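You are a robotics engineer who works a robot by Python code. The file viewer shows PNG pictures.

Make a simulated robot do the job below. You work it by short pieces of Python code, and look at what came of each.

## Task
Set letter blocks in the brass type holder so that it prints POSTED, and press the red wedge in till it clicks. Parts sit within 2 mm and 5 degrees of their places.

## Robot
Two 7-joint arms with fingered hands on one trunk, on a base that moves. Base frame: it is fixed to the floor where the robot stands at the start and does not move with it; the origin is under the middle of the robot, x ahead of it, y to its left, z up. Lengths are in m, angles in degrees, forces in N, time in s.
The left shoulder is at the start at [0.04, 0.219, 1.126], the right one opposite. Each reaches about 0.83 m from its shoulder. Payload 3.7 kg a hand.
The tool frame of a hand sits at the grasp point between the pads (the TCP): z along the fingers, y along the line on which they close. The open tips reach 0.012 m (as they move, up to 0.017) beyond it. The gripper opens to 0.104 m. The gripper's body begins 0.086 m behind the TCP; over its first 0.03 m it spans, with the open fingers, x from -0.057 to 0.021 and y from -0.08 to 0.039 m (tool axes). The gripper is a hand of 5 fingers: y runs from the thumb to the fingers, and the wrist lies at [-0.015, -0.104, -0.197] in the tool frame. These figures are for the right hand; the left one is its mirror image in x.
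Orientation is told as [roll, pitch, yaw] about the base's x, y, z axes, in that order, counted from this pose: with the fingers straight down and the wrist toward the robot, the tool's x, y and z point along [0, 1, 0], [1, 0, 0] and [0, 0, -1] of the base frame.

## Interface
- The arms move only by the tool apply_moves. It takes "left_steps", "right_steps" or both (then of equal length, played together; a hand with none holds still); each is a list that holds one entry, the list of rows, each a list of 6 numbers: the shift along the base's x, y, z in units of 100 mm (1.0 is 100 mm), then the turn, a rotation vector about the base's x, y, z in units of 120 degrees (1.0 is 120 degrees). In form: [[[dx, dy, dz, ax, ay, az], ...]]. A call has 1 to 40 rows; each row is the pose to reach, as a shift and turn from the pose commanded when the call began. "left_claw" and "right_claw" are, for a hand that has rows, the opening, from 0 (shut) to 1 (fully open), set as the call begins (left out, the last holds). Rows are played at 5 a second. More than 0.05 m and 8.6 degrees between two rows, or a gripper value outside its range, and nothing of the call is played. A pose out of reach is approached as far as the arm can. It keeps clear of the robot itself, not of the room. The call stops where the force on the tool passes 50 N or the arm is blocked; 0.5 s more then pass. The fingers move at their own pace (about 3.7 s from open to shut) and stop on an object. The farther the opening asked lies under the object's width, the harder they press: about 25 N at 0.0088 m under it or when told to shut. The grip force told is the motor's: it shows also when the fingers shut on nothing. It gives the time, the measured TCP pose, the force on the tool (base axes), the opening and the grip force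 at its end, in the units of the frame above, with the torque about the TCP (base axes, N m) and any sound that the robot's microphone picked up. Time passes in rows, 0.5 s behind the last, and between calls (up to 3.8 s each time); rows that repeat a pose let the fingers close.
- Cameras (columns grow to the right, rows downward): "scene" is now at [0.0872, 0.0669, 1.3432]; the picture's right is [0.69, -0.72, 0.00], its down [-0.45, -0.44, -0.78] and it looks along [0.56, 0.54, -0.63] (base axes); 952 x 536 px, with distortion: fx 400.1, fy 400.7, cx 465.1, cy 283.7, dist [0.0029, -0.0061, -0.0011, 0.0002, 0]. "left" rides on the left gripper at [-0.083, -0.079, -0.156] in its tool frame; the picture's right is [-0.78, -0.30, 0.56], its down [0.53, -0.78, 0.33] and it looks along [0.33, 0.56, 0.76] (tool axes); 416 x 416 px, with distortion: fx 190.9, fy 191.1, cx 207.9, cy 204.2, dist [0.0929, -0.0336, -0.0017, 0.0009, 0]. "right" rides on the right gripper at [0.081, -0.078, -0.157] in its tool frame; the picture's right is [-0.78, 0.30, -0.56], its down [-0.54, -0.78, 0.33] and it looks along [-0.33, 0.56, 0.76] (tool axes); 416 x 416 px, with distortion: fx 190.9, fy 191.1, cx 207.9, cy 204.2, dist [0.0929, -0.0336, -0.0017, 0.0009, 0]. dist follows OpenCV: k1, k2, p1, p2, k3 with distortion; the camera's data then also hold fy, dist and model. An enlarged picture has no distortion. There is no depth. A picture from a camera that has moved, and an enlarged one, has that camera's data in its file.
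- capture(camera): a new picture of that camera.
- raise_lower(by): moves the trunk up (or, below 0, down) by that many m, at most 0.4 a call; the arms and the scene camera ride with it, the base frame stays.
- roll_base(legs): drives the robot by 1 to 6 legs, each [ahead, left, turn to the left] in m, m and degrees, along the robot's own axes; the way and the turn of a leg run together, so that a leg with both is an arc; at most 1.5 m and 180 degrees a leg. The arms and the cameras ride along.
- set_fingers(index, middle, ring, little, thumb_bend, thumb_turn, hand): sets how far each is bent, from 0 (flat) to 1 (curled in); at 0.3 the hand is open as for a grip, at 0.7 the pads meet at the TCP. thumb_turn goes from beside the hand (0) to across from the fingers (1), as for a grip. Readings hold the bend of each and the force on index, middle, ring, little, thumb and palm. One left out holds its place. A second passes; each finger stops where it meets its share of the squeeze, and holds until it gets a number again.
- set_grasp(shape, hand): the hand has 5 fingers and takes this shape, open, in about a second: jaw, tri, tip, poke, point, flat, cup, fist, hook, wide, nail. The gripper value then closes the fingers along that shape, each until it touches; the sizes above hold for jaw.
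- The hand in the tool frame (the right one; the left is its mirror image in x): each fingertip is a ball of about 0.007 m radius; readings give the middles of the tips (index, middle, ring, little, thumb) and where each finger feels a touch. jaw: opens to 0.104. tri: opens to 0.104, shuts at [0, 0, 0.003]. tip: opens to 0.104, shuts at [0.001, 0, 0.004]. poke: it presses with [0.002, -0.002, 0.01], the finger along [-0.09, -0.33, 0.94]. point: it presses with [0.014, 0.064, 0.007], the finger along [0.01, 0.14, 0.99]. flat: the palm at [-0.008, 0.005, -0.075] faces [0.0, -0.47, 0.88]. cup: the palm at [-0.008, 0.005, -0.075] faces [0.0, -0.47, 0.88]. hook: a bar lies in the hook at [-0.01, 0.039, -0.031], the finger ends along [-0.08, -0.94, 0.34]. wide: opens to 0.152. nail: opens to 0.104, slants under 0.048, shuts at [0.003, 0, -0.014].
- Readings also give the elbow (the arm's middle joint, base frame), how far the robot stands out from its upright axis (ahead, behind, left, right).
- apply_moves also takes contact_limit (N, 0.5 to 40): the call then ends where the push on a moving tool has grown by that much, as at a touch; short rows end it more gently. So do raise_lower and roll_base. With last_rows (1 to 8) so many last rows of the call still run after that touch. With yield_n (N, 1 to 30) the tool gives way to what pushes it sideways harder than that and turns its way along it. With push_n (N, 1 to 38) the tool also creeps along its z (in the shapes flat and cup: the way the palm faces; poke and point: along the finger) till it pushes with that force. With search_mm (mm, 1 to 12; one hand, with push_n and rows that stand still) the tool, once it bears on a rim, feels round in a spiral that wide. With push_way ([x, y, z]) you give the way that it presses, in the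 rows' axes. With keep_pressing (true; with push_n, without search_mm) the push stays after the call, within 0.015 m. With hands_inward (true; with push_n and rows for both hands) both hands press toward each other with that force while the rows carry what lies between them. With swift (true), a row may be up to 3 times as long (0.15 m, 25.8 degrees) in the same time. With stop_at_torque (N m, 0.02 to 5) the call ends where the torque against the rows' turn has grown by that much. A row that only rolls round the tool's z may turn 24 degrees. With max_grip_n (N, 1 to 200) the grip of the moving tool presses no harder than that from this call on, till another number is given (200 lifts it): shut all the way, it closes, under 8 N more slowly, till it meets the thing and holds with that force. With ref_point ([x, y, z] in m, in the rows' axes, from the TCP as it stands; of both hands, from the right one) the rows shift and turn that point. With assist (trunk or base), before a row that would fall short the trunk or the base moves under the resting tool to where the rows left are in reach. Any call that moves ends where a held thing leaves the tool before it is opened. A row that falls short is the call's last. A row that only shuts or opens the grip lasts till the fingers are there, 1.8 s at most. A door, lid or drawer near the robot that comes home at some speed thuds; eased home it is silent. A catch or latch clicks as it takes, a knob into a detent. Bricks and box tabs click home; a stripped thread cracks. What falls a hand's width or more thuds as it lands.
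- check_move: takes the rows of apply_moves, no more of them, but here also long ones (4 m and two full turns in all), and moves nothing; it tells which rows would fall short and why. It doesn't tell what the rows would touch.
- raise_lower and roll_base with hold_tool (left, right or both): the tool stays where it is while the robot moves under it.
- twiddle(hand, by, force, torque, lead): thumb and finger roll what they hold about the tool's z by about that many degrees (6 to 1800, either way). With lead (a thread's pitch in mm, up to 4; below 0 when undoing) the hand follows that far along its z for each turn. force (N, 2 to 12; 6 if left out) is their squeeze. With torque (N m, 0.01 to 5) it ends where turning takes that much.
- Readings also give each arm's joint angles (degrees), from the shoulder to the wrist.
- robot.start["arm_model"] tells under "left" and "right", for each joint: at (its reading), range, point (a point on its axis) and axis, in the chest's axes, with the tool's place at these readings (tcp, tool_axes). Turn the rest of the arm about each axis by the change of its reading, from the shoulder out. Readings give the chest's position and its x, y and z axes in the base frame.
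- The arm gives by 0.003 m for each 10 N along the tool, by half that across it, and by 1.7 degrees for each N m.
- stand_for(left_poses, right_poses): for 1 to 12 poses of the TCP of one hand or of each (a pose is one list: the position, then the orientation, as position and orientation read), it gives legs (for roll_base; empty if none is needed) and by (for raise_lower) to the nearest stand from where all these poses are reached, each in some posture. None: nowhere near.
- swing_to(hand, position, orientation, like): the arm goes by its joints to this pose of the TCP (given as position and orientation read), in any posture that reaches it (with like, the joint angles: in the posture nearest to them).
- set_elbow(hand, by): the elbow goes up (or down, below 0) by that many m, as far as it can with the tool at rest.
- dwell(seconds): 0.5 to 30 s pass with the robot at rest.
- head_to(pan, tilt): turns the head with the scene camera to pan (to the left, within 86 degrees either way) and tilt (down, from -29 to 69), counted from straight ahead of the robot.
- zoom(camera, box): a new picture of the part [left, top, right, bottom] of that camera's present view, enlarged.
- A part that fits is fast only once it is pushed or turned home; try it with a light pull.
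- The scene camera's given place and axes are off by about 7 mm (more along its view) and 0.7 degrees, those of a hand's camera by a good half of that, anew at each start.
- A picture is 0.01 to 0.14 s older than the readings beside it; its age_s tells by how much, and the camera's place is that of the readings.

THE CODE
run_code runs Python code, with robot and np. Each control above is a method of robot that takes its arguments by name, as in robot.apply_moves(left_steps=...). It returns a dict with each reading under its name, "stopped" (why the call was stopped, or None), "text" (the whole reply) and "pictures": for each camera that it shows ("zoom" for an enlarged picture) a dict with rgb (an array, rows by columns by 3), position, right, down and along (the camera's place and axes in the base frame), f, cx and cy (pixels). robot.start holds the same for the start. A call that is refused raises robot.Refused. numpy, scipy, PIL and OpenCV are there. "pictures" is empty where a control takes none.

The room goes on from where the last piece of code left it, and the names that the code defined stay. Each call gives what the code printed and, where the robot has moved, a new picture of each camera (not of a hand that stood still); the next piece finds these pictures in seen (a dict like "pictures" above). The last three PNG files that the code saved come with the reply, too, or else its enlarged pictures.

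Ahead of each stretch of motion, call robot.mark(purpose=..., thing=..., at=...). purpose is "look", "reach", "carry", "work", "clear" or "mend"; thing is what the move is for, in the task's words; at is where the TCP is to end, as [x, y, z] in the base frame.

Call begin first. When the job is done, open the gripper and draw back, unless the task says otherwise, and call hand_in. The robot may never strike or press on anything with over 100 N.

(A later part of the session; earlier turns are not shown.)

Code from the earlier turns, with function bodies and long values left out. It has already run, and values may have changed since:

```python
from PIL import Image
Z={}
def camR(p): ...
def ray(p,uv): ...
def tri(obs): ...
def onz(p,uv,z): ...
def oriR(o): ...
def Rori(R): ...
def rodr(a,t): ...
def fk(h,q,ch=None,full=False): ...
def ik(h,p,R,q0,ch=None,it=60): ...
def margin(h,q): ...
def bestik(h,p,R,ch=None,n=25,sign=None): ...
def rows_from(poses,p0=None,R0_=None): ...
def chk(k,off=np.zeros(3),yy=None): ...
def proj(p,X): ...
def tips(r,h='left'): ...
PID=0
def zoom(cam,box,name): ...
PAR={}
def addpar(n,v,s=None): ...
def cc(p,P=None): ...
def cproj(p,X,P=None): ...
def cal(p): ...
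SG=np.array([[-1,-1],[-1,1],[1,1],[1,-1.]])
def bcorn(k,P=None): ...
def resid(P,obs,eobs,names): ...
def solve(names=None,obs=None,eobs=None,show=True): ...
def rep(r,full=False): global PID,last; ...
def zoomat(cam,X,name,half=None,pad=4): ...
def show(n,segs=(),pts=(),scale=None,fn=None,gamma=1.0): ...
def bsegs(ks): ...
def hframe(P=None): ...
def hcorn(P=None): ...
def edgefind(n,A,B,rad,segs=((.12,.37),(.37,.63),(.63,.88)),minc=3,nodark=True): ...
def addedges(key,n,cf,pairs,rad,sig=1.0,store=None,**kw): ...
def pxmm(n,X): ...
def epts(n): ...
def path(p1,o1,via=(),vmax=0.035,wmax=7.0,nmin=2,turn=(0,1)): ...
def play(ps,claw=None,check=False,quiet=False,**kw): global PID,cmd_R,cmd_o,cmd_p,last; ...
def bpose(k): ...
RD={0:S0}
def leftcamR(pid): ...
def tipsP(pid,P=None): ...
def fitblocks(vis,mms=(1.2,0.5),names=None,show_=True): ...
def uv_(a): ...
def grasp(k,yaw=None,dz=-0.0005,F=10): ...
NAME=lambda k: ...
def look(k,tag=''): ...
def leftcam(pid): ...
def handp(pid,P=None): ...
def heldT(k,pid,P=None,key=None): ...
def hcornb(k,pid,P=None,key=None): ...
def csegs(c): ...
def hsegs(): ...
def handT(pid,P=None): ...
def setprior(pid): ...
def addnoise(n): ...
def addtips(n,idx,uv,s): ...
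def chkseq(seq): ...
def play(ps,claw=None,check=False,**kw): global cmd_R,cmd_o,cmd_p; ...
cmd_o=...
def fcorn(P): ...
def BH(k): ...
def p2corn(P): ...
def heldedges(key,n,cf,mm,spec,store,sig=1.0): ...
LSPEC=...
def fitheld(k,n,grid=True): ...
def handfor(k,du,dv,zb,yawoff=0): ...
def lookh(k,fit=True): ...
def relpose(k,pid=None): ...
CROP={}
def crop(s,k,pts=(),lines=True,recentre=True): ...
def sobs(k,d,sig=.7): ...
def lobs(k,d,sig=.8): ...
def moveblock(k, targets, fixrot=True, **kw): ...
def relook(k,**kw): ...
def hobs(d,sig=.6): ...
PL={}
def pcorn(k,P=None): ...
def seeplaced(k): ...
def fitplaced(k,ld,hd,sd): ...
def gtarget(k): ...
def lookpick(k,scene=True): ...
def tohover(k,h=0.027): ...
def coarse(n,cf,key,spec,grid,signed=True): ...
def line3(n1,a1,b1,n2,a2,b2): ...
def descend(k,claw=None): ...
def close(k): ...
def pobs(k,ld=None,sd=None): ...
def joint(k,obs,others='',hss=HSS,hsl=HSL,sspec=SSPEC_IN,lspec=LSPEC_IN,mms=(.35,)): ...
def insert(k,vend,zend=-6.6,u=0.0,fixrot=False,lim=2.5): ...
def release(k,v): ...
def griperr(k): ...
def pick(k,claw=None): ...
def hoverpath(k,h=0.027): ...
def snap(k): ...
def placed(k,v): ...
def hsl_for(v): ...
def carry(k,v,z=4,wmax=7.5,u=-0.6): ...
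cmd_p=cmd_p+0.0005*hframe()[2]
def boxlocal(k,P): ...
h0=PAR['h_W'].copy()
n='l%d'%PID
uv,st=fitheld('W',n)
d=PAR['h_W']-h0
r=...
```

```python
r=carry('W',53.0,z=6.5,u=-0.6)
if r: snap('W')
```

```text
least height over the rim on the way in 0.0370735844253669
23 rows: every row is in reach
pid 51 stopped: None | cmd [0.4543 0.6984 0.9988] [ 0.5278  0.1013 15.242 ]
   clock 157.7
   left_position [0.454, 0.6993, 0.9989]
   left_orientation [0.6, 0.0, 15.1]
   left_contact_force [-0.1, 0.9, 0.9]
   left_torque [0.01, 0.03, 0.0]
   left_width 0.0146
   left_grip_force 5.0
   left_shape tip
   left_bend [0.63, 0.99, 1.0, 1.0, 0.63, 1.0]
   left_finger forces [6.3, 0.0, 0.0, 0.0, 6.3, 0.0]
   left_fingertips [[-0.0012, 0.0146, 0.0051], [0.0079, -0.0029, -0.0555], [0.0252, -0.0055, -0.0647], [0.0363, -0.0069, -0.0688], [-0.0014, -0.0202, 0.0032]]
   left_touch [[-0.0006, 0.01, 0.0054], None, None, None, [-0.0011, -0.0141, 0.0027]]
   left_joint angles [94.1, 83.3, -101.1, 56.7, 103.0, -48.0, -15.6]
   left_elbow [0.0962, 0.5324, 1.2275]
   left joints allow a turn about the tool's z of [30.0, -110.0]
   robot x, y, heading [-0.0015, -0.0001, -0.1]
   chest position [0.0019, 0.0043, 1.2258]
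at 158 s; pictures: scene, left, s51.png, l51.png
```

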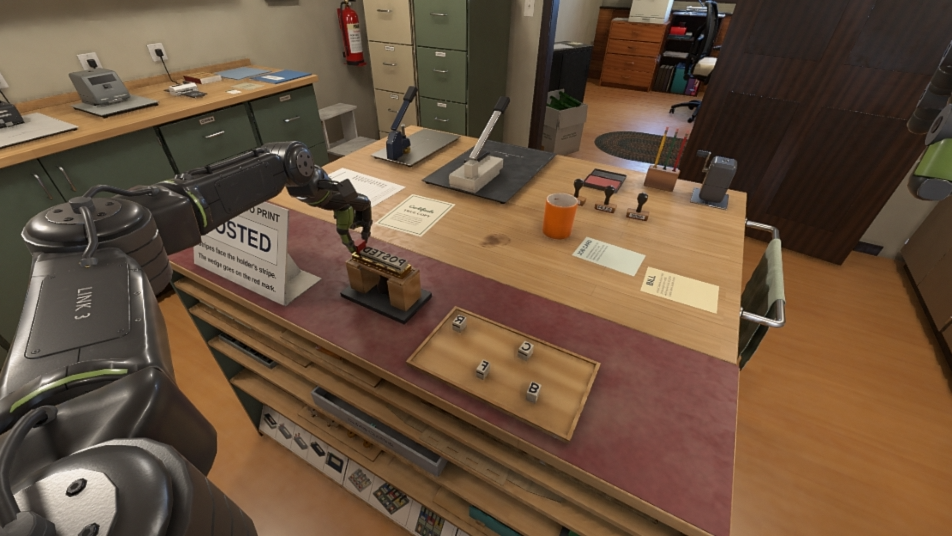

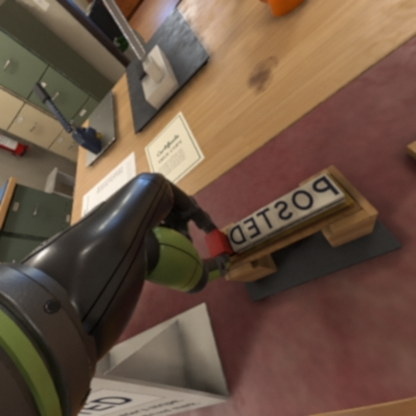

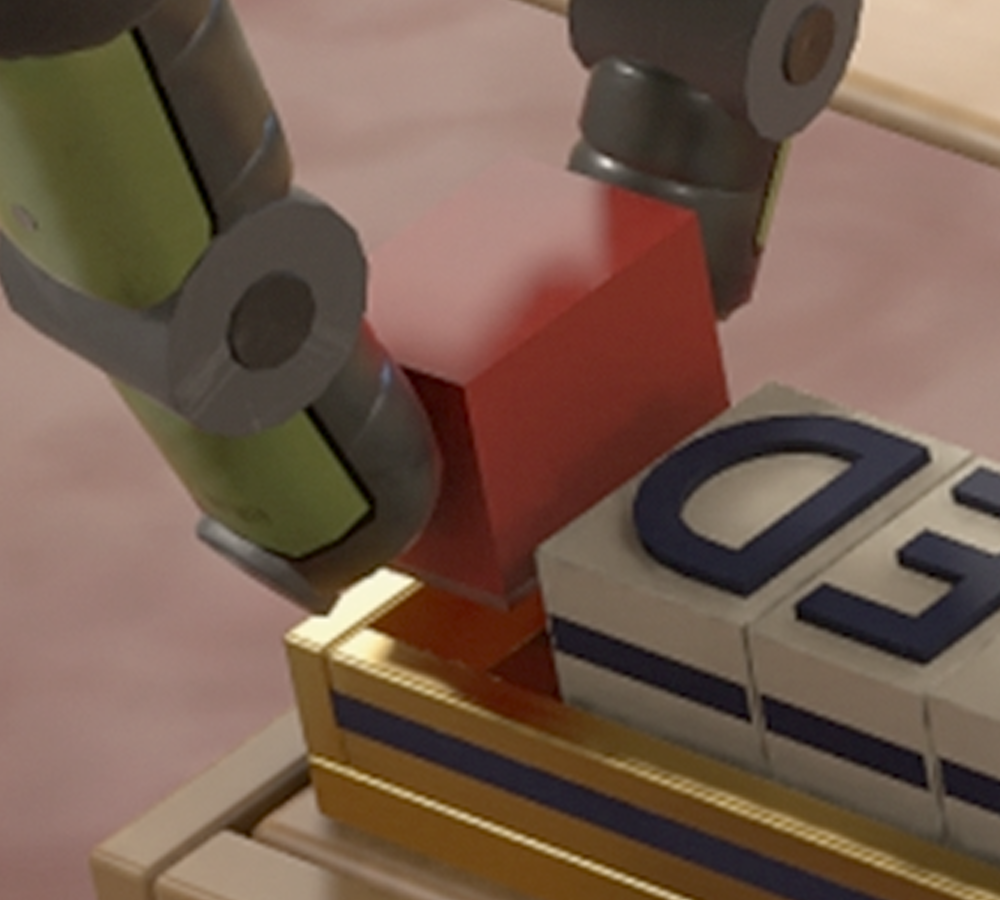

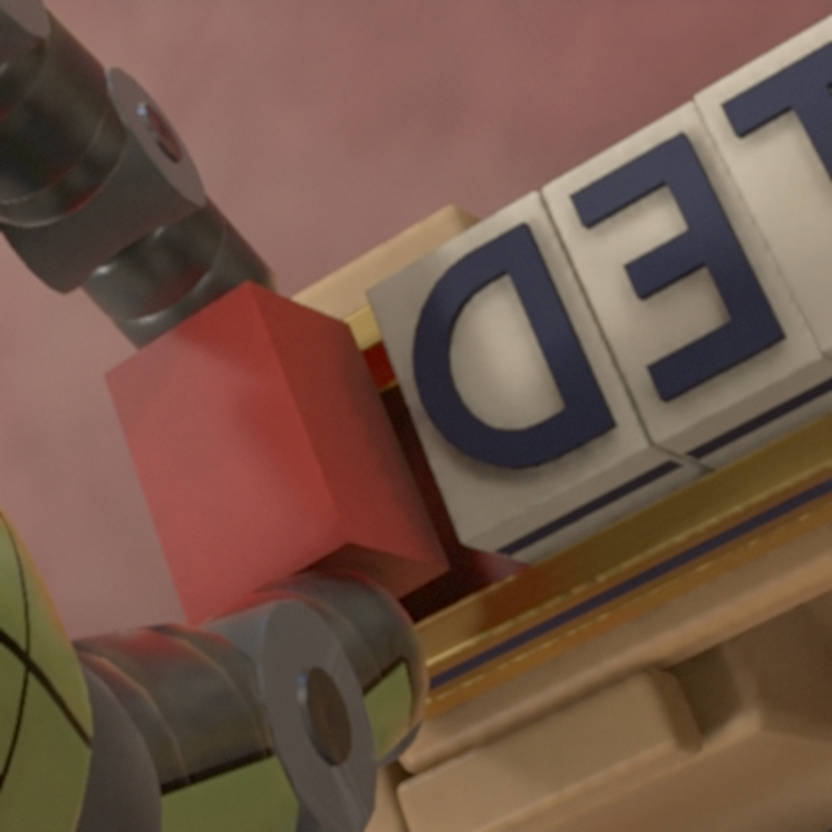

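```python
ob=[sobs('W',{3:(696,212),0:(466,386),4:(503,598)}),lobs('W',{3:(248,281),2:(106,376),0:(345,543),4:(450,569),7:(348,323)})]+pobs('D',{3:(538,189),2:(366,292),0:(652,443),1:(462,544)},{2:(772,380),3:(974,457),0:(746,626),1:(536,550)})
HSS=[((0,1),((.03,.15),(.15,.3),(.3,.5),(.55,.7),(.7,.85),(.85,.95))),((1,2),((.02,.08),)),((3,0),((.1,.5),(.5,.9)))]
SW=[((2,3),((.55,.95),)),((3,0),((.1,.5),(.5,.9))),((3,7),((.1,.45),(.55,.85))),((0,4),((.1,.5),(.5,.9))),((0,1),((.05,.25),))]
st=joint('W',ob,'D',hss=HSS,hsl=hsl_for(53),sspec=SW,lspec=LSPEC);print(PAR['hdim'],PAR['b_D'])
```

```text
corners only [ 0.3074 54.3436  6.4516] [-0.3467 -0.013   1.6761]
held [-2.303  -1.2696  2.4575] [-0.807  -0.0034  0.5701] rms 0.6732004660718737
bottom centre in holder mm [ 0.2357 54.298   6.5521] rot [-0.1858 -0.0175  1.7928] hand [0.4546 0.7002 0.9991] [ 0.6211 -0.009  15.1681] n [-1.1658 -0.5049  0.1958] [ 0.0089 -0.1186  0.0252]
placed D [-0.0773 32.7035 -9.2748] [0.0249 0.1431 0.3969]
[0.0323 0.1258 0.0248 0.1179 0.0098] [0.4152 0.4418 1.4548 0.018 ]
at 158 s; pictures: s51.png, l51.png
```

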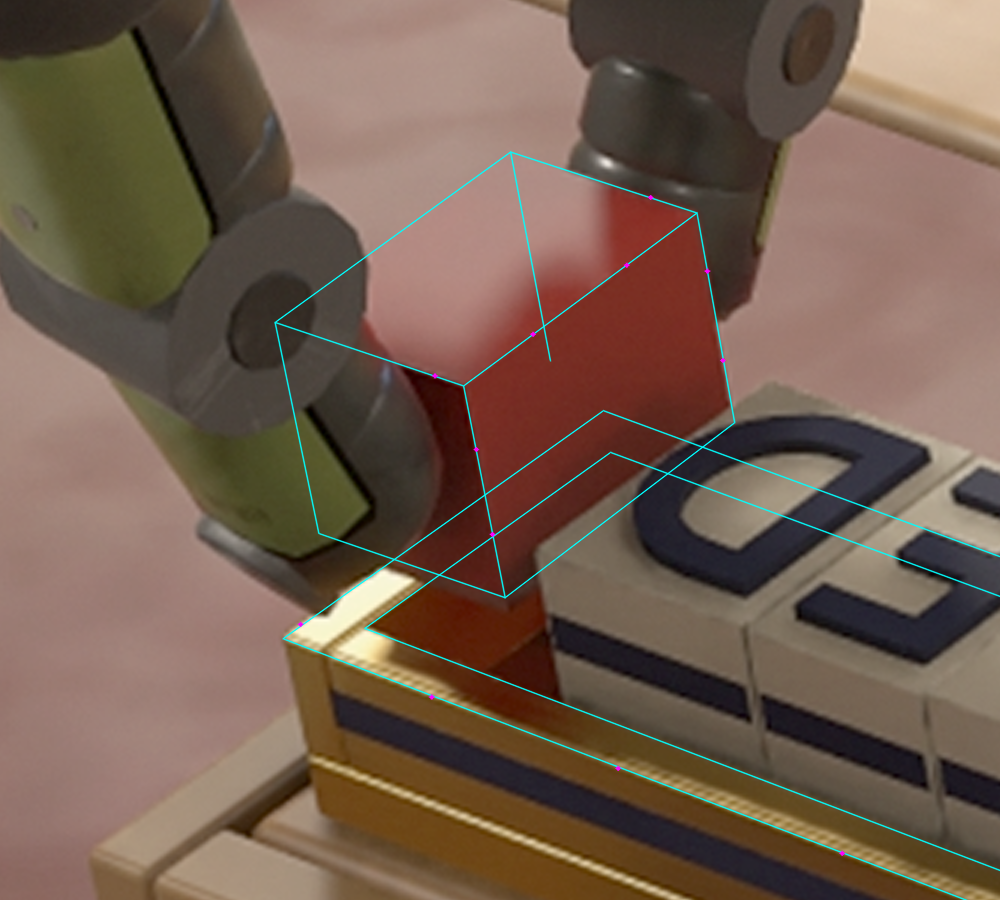

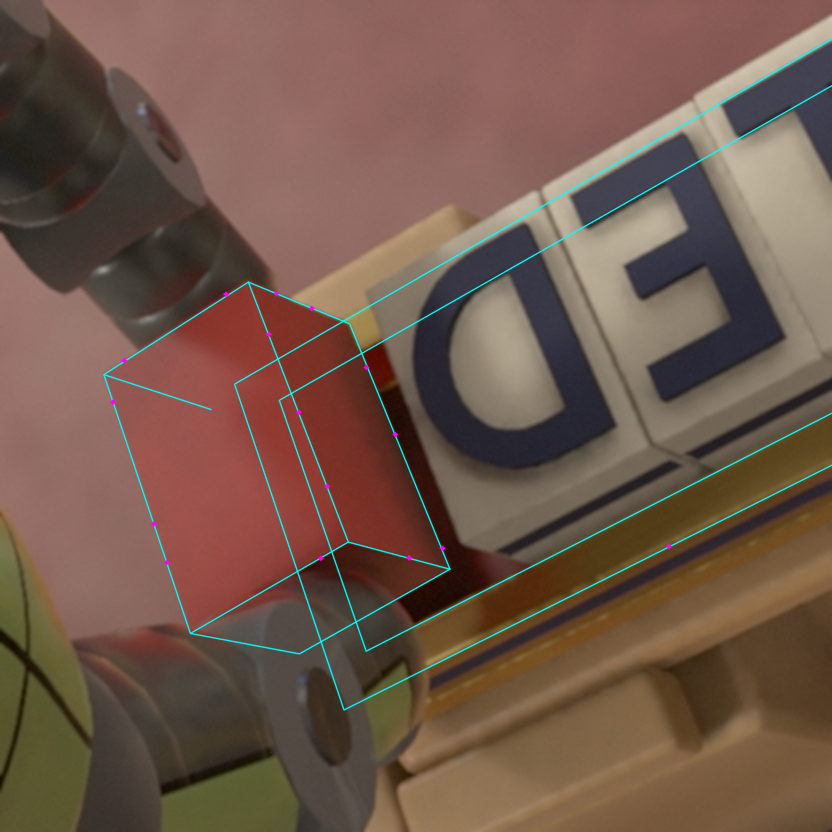

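```python
r=moveblock('W',[(0.1,52.6,6.0),(0,51.0,5.2),(0,50.1,4.2),(0,50.1,3.0),(0,50.1,1.8),(0,50.15,0.6),(0,50.2,-0.6),(0,50.2,-1.7),(0,50.2,-2.5)],fixrot=True,contact_limit=3)
snap('W')
```

```text
pid 52 stopped: None | cmd [0.4551 0.6943 0.9897] [ 0.7137  0.1175 13.4495]
   clock 160.0
   left_position [0.454, 0.6954, 0.9888]
   left_orientation [0.6, 0.1, 13.7]
   left_contact_force [0.7, 0.9, 0.8]
   left_torque [0.01, -0.02, 0.03]
   left_width 0.016
   left_grip_force 5.0
   left_shape tip
   left_bend [0.63, 0.99, 1.0, 1.0, 0.61, 1.0]
   left_finger forces [7.3, 0.1, 0.1, 0.1, 6.3, 0.1]
   left_fingertips [[-0.0012, 0.0146, 0.0051], [0.0079, -0.0029, -0.0555], [0.0252, -0.0055, -0.0647], [0.0363, -0.0069, -0.0688], [-0.0002, -0.0189, 0.0039]]
   left_touch [[-0.0005, 0.01, 0.0044], None, None, None, [0.0006, -0.014, 0.0029]]
   left_joint angles [92.4, 83.3, -101.1, 57.2, 104.8, -46.7, -17.4]
   left_elbow [0.0972, 0.5324, 1.2263]
   left joints allow a turn about the tool's z of [30.0, -110.0]
   robot x, y, heading [-0.0015, -0.0001, -0.1]
   chest position [0.002, 0.0044, 1.2258]
at 160 s; pictures: scene, left, s52.png, l52.png
```

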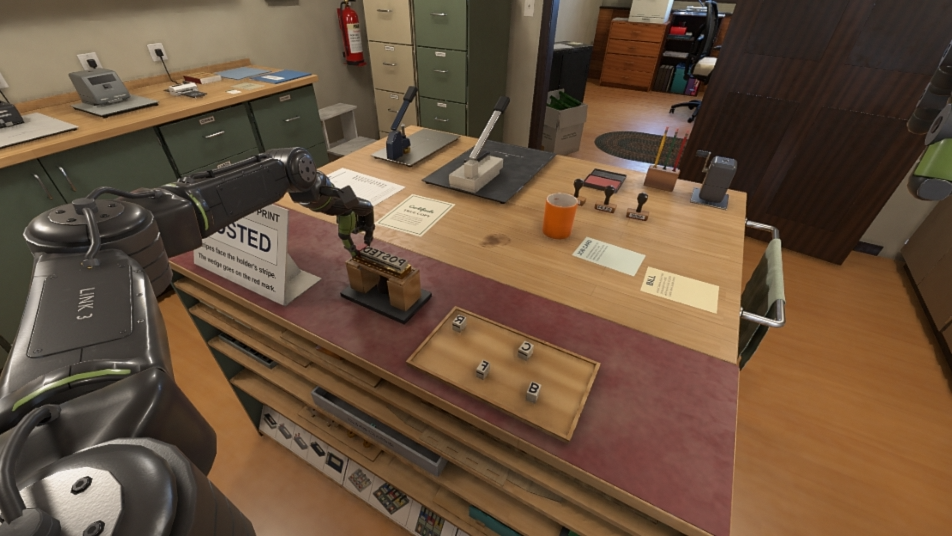

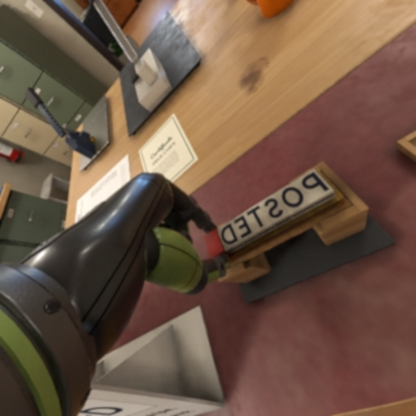

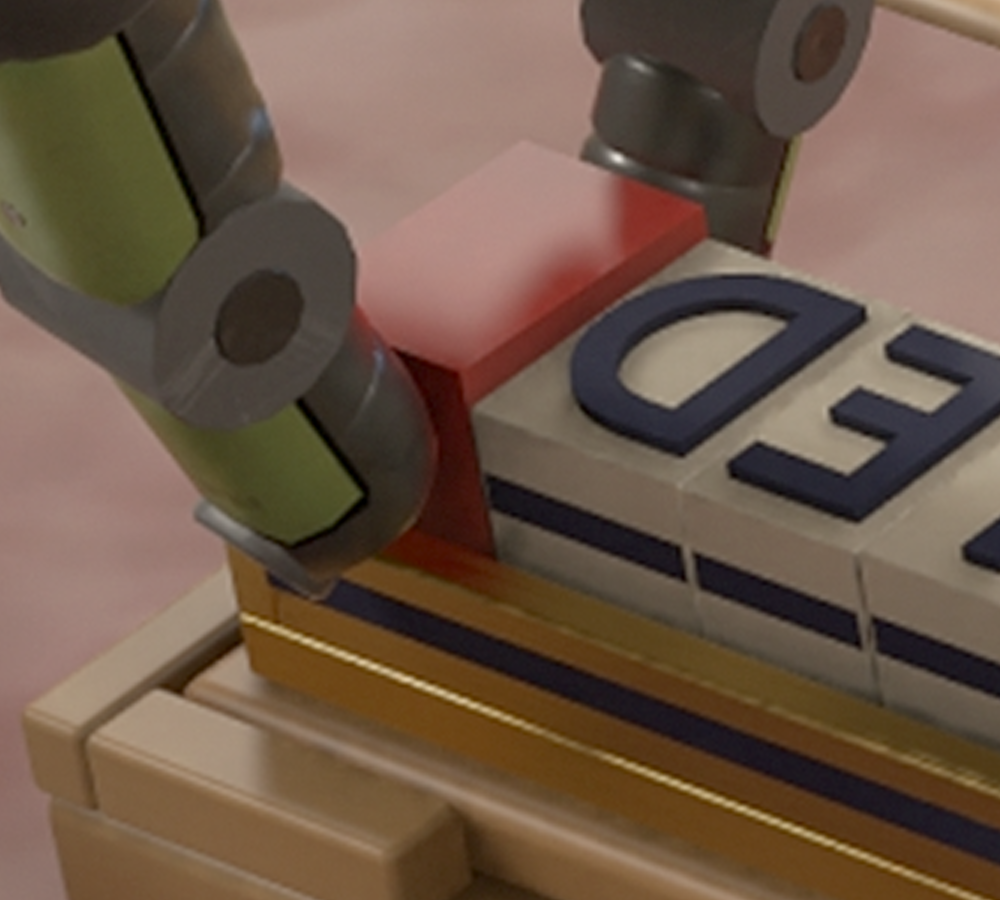

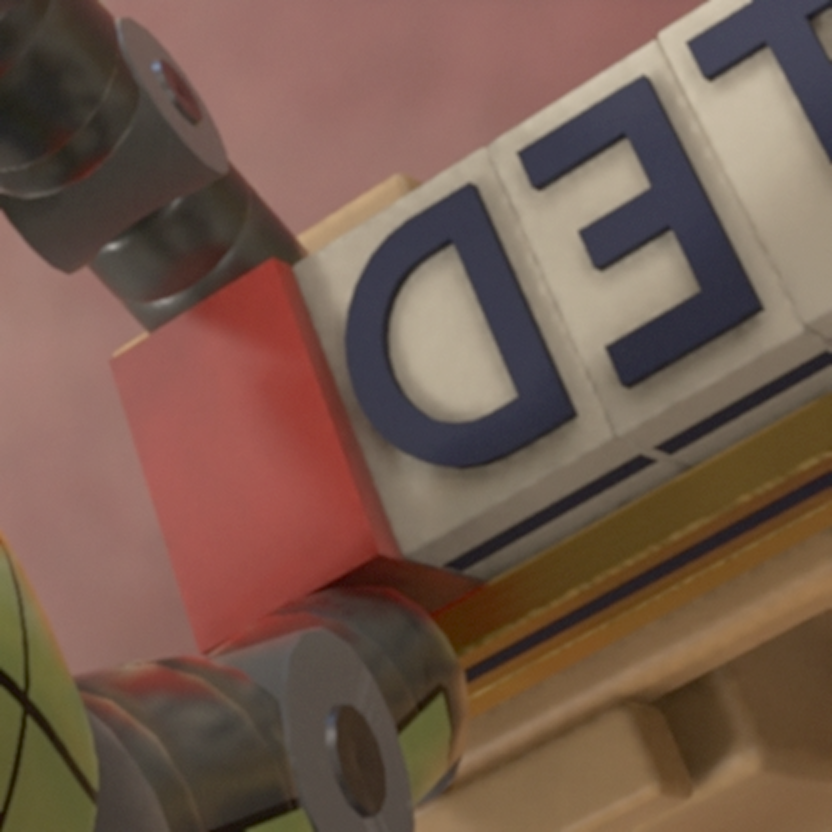

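```python
robot.mark(purpose='clear',thing='red wedge',at=[float(x) for x in cmd_p+[0,0,0.025]])
r=play([(cmd_p,cmd_o)],claw=0.36)
addpar('p_W',[0,0.0503,-0.007,0,0,0],[.0004,.001,.003,.03,.02,.02]);PL['W']=1
def seeW():
    s='s%d'%PID;l='l%d'%PID
    zoomat('scene',np.vstack([pcorn('W'),hcorn()]),s,pad=3);zoomat('left',np.vstack([pcorn('W'),pcorn('D')]),l,pad=10);addnoise(s);addnoise(l)
    im=show(s,scale=3,fn=False,gamma=.7);c=(cproj(Z[s],pcorn('W')).mean(0)*3).astype(int);CROP[s]=np.array([max(0,c[0]-450),max(0,c[1]-450)])
    x,y=CROP[s];Image.fromarray(im[y:y+900,x:x+1000]).save(s+'.png');show(l,gamma=.7)
seeW()
```

```text
pid 53 stopped: None | cmd [0.4551 0.6943 0.9897] [ 0.7137  0.1175 13.4495]
   clock 161.3
   left_position [0.4537, 0.6956, 0.9889]
   left_orientation [0.5, 0.1, 13.7]
   left_contact_force [0.4, 0.4, 0.2]
   left_mean force [0.51, 0.23, 0.29]
   left_torque [0.03, 0.01, -0.01]
   left_width 0.0381
   left_grip_force 0.0
   left_shape tip
   left_bend [0.55, 0.93, 0.97, 0.97, 0.56, 1.0]
   left_finger forces [0.1, 0.1, 0.1, 0.0, 0.0, 0.0]
   left_fingertips [[-0.0004, 0.0259, 0.0042], [0.0085, -0.0048, -0.048], [0.0251, -0.0043, -0.0584], [0.0362, -0.0084, -0.0627], [-0.0004, -0.0273, 0.0035]]
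   left_joint angles [92.4, 83.3, -101.1, 57.1, 104.8, -46.8, -17.4]
   left_elbow [0.0985, 0.5339, 1.2247]
   left joints allow a turn about the tool's z of [30.0, -110.0]
   robot x, y, heading [-0.0015, -0.0001, -0.1]
   chest position [0.0019, 0.0043, 1.2258]
at 161 s; pictures: scene, left, s53.png, l53.png
```

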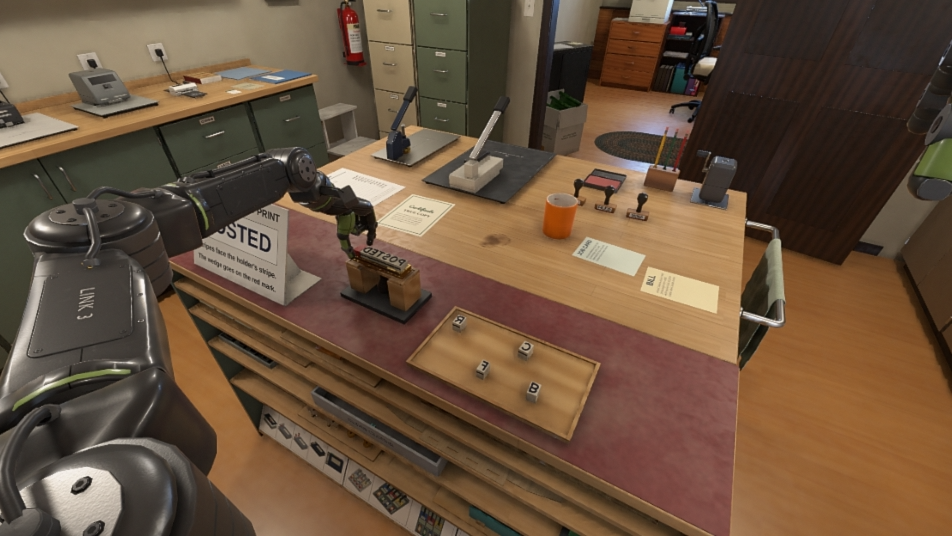

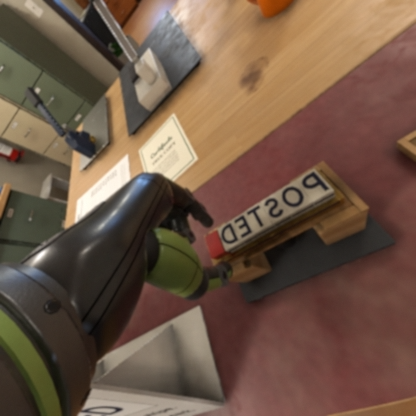

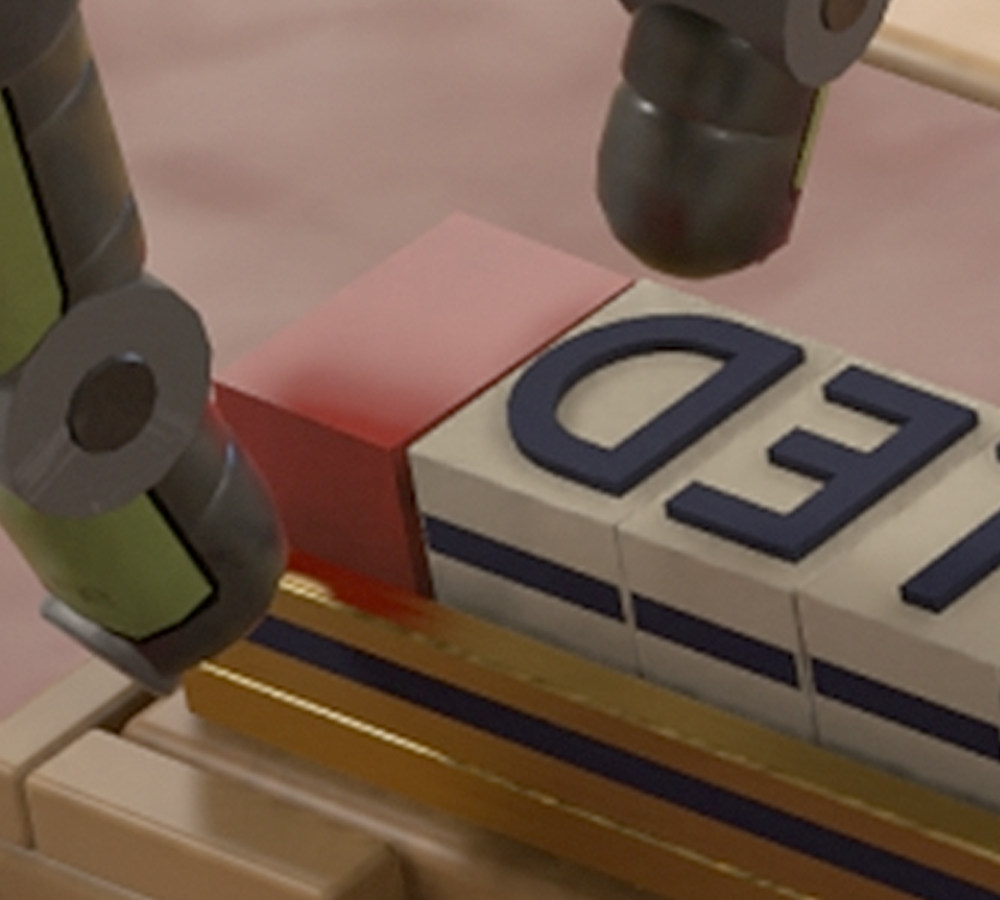

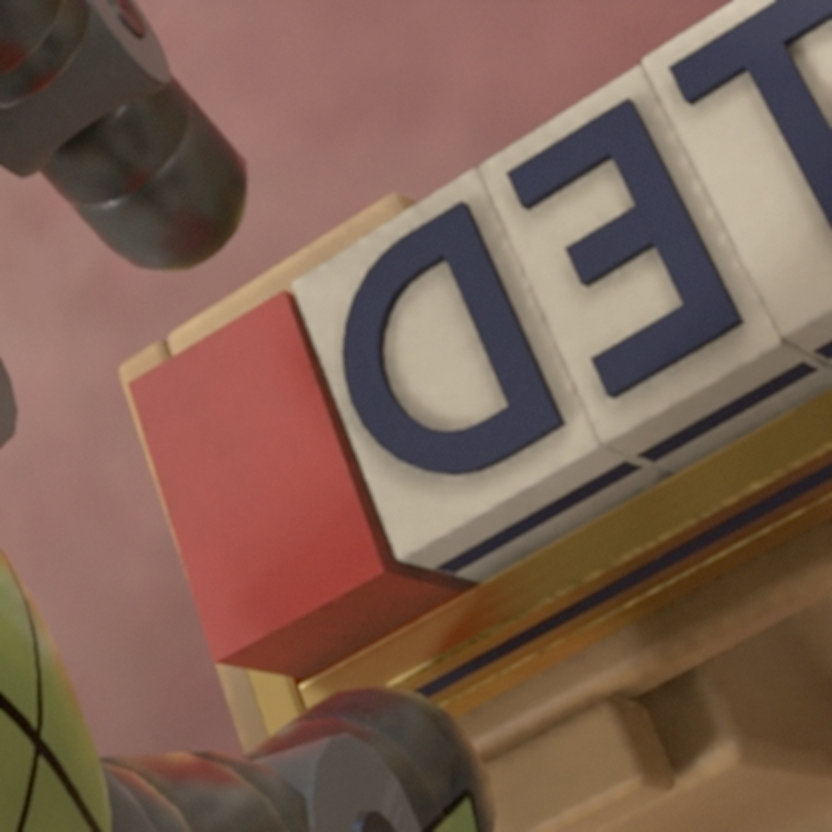

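```python
def fitW(lw,sw,ld,sd):
    pid=PID;st={};heldedges('H','s%d'%pid,hcorn,.6,[((0,1),((.03,.15),(.15,.3),(.3,.5),(.55,.7),(.7,.8))),((3,0),((.1,.5),(.5,.9)))],st,.8)
    solve(['p_W','p_D','n_left_%d'%pid,'n_scene_%d'%pid],pobs('W',lw,sw)+pobs('D',ld,sd),list(st.values()),show=False)
    for j in 'WD': q=PAR['p_'+j];print(j,q[:3]*1000,np.degrees(q[3:]),'top over rim',(pcorn(j)[:4,2].mean()-PAR['hold'][3])*1000)
    print(handp(pid),cmd_p)
fitW({3:(289,291),2:(129,383),0:(386,572),1:(216,662)},{2:(459,211),3:(634,279),0:(392,450),1:(217,382)},{3:(476,167),2:(292,283),0:(600,445),1:(396,559)},{2:(643,277),0:(618,525),1:(408,449)})
wt=pcorn('W')[:4].mean(0);hc,hu,hv=hframe();off=cmd_p-handp(PID)
t=wt+0.002*hu+0.002*hv+[0,0,0.01+0.014]+off
robot.mark(purpose='reach',thing='red wedge',at=[float(x) for x in t-[0,0,0.014]])
r=play(path(t,[0,0,13.9],via=[cmd_p+[0,0,0.018]],vmax=0.01,nmin=3))
r=robot.set_grasp(shape='poke',hand='left');rep(r);RD[PID]=r
seeW()
p,R=handT(PID);T=p+np.array(last['left_fingertips'])@R.T;print('tips from wedge top',np.c_[(T-wt)@hu,(T-wt)@hv,(T-wt)[:,2]]*1000)
```

```text
W [ 0.2134 50.8132 -5.358 ] [-0.0404 -0.2066 -1.3361] top over rim 11.64193166327987
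D [ 0.1045 32.7261 -9.2109] [0.0139 0.0737 0.105 ] top over rim 12.107022636309583
[0.4552 0.6954 0.9903] [0.4551 0.6943 0.9897]
pid 54 stopped: None | cmd [0.455  0.6962 1.013 ] [ 0.   0.  13.9]
   clock 162.5
   left_position [0.4553, 0.697, 1.0132]
   left_orientation [0.1, -0.1, 13.7]
   left_contact_force [0.1, -0.8, 0.3]
   left_torque [-0.02, 0.0, -0.01]
   left_width 0.038
   left_grip_force 0.0
   left_shape tip
   left_bend [0.55, 0.93, 0.95, 0.96, 0.56, 1.0]
   left_finger forces [0.0, 0.0, 0.0, 0.0, 0.0, 0.0]
   left_fingertips [[-0.0004, 0.0259, 0.0042], [0.0091, -0.0042, -0.0463], [0.0253, -0.007, -0.0553], [0.0369, -0.0079, -0.0619], [-0.0004, -0.0273, 0.0035]]
   left_joint angles [94.8, 83.3, -98.9, 56.1, 103.1, -50.9, -17.5]
   left_elbow [0.0944, 0.5309, 1.2281]
   left joints allow a turn about the tool's z of [30.0, -110.0]
   robot x, y, heading [-0.0015, -0.0001, -0.1]
   chest position [0.0018, 0.0043, 1.2258]
pid 55 stopped: None | cmd [0.455  0.6962 1.013 ] [ 0.   0.  13.9]
   clock 164.1
   left_position [0.4552, 0.6968, 1.0132]
   left_orientation [0.1, -0.1, 13.7]
   left_contact_force [0.0, -0.2, -1.2]
   left_torque [0.0, 0.01, 0.05]
   left_width 0.0001
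   left_grip_force 0.1
   left_shape poke
   left_bend [0.66, 0.92, 0.93, 0.93, 1.0, 0.95]
   left_finger forces [0.0, 0.1, 0.0, 0.0, 0.0, 0.0]
   left_fingertips [[-0.0007, 0.0063, 0.0042], [0.0087, -0.0033, -0.045], [0.025, -0.0069, -0.0522], [0.0383, -0.0093, -0.058], [-0.0101, -0.0006, -0.0396]]
   left_joint angles [94.8, 83.3, -98.9, 56.2, 103.0, -50.9, -17.5]
   left_elbow [0.0983, 0.5325, 1.2283]
   robot x, y, heading [-0.0015, -0.0001, -0.1]
   chest position [0.0018, 0.0043, 1.2258]
tips from wedge top [[ 8.2329  0.5317 19.6319]
 [-1.3966  9.9173 68.8289]
 [-4.9442 26.2234 76.041 ]
 [-7.3014 39.5265 81.8516]
 [ 1.2392 -8.8872 63.413 ]]
at 164 s; pictures: scene, left, s55.png, l55.png
```

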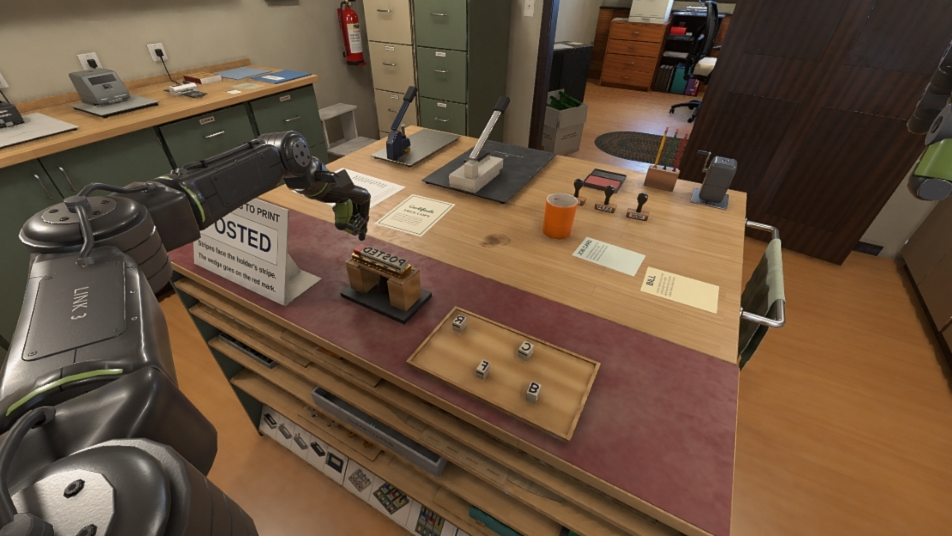

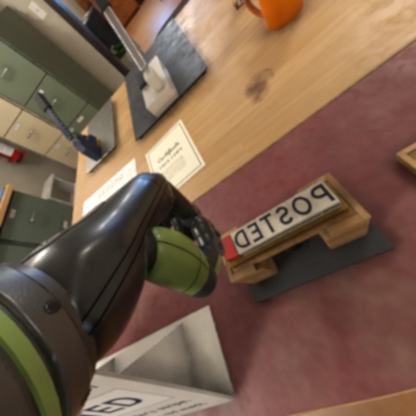

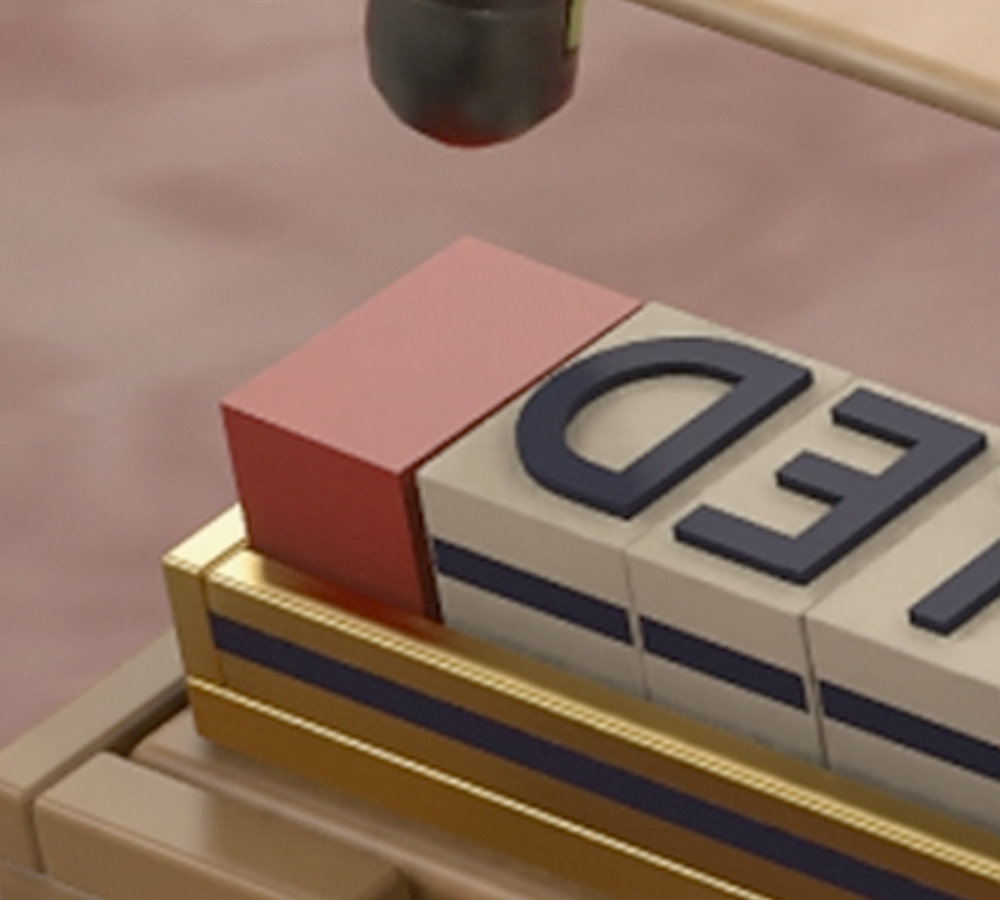

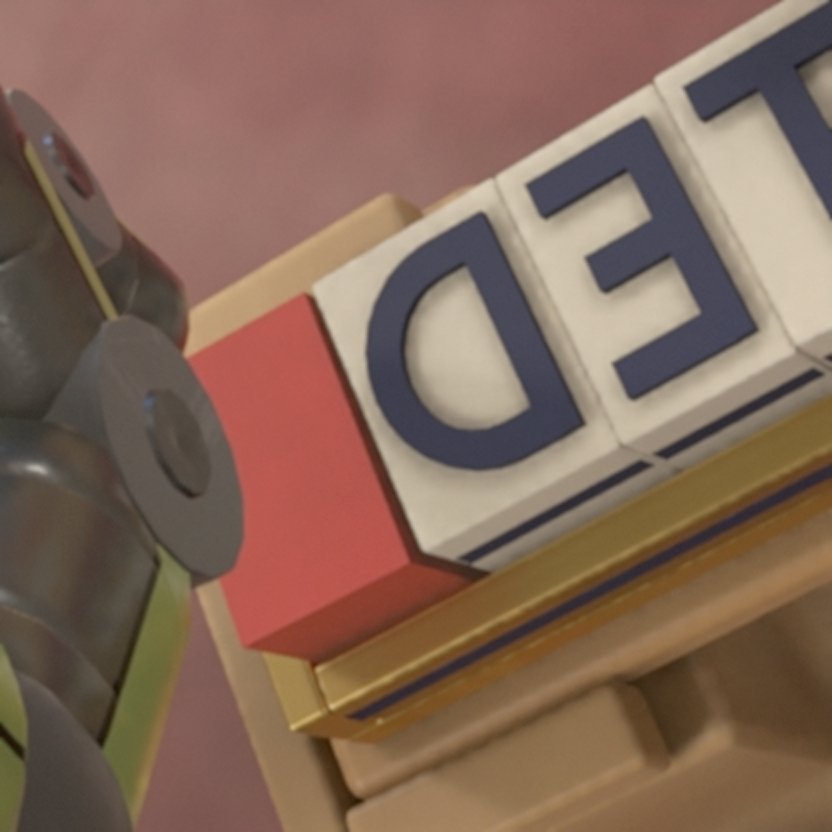

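```python
c=robot.check_move(left_steps=[[[0,0,0,0,0,0]]]);T=np.array(c['left fingertips at the last pose, as now bent (base frame)']);print(np.c_[(T-wt)@hu,(T-wt)@hv,(T-wt)[:,2]]*1000)
q=(np.array([470,42.])+CROP['s55']+.5)/3-.5
for dz in (0.019,0.020,0.021): X=onz(cal(Z['s55']),q,wt[2]+dz);print(dz,(X-wt)@hu*1000,(X-wt)@hv*1000)
zoomat('scene',np.vstack([pcorn('W'),wt+[0,0,0.08]]),'s55b',pad=8);show('s55b',pts=cproj(Z['s55b'],np.array([T[0],wt,wt+[0,0,.0196]])),gamma=.7);
```

```text
[[ 8.9622  0.9512 18.3751]
 [-2.9382 11.1188 68.3751]
 [-5.1464 27.1227 76.3751]
 [-7.1071 39.974  81.3751]
 [ 1.4586 -8.5196 62.3751]]
0.019 9.1870694289824 0.9217650827577036
0.02 8.055069204344301 -0.274172039012671
0.021 6.923068979706417 -1.4701091607826415
at 164 s; pictures: scene, s55b.png
```

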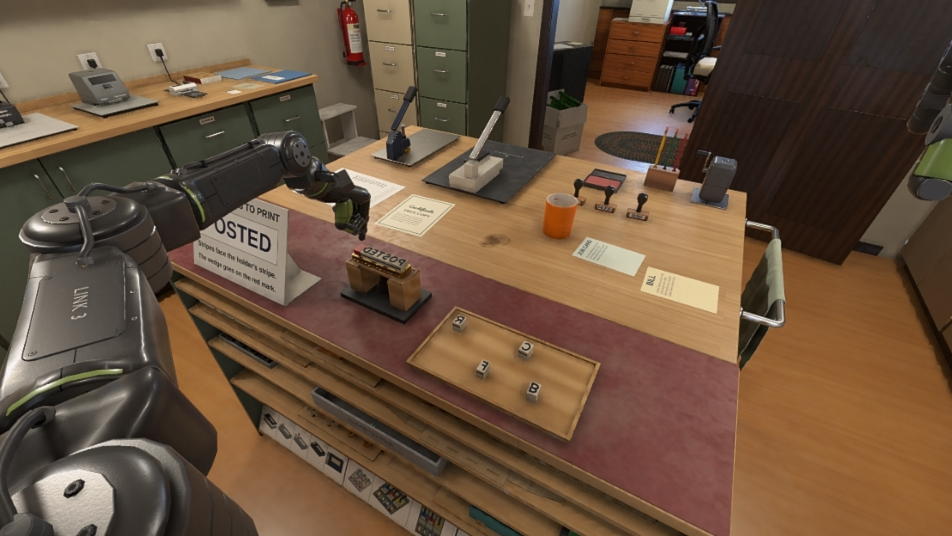

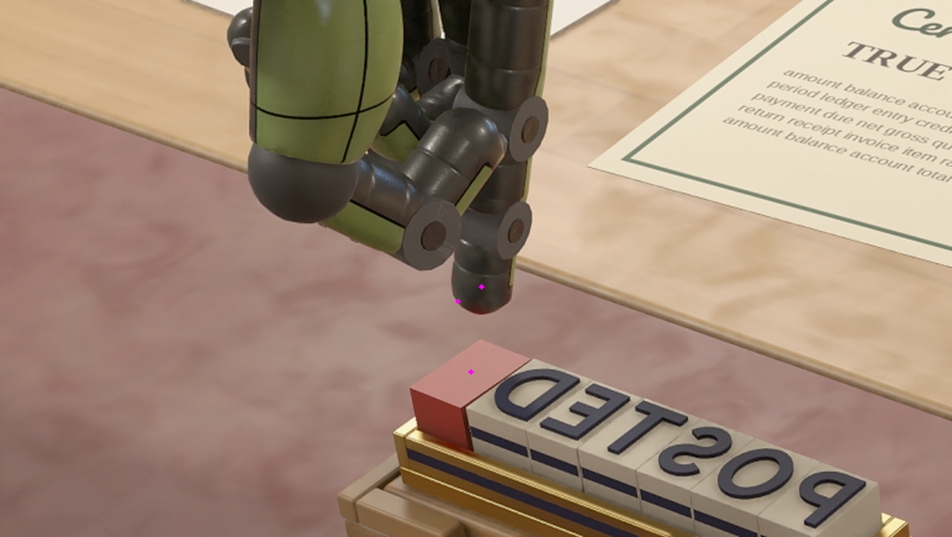

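```python
b=cmd_p-0.0082*hu+0.0*hv
ps=[(cmd_p-0.003*hu-[0,0,.002],cmd_o),(cmd_p-0.0065*hu-[0,0,.005],cmd_o),(b-[0,0,.008],cmd_o),(b-[0,0,.0105],cmd_o)]+[(b-[0,0,d],cmd_o) for d in np.arange(0.012,0.0245,0.0008)]
robot.mark(purpose='work',thing='red wedge',at=[float(x) for x in b-[0,0,0.016]])
r=play(ps,contact_limit=15)
print([l for l in r['text'].split('\n') if 'heard' in l or 'stopped' in l])
seeW()
```

```text
pid 56 stopped: stopped in row 20 (left hand): the force on the tool changed by as much as was asked; the commanded pose now lies on the row's line, as far along as the tool got | cmd [0.447  0.6942 0.989 ] [ 0.   0.  13.9]
   clock 168.8
   left_position [0.4473, 0.6966, 0.9992]
   left_orientation [-0.2, -0.8, 14.0]
   left_contact_force [-1.4, 1.7, 3.5]
   left_torque [0.02, -0.03, 0.04]
   left_width 0.0001
   left_grip_force 0.2
   left_shape poke
   left_bend [0.7, 0.93, 0.95, 0.96, 1.0, 1.0]
   left_finger forces [3.5, 0.1, 0.0, 0.0, 0.1, 0.0]
   left_fingertips [[-0.0022, 0.0029, 0.0033], [0.0085, -0.0045, -0.0463], [0.0249, -0.0065, -0.0554], [0.0372, -0.0086, -0.0606], [-0.0059, -0.0032, -0.0411]]
   left_touch [[-0.0034, 0.0072, 0.0119], None, None, None, None]
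   left_joint angles [92.2, 85.1, -98.9, 58.5, 104.4, -47.7, -17.4]
   left_elbow [0.0869, 0.5302, 1.2265]
   left joints allow a turn about the tool's z of [30.0, -120.0]
   robot x, y, heading [-0.0015, -0.0001, -0.1]
   chest position [0.0014, 0.0028, 1.2267]
   heard snap
   stopped in row 20 (left hand) the force on the tool changed by as much as was asked; the commanded pose now lies on the row's line, as far along as the tool got
['heard: snap', "stopped in row 20 (left hand): the force on the tool changed by as much as was asked; the commanded pose now lies on the row's line, as far along as the tool got"]
at 169 s; pictures: scene, left, s56.png, l56.png
```

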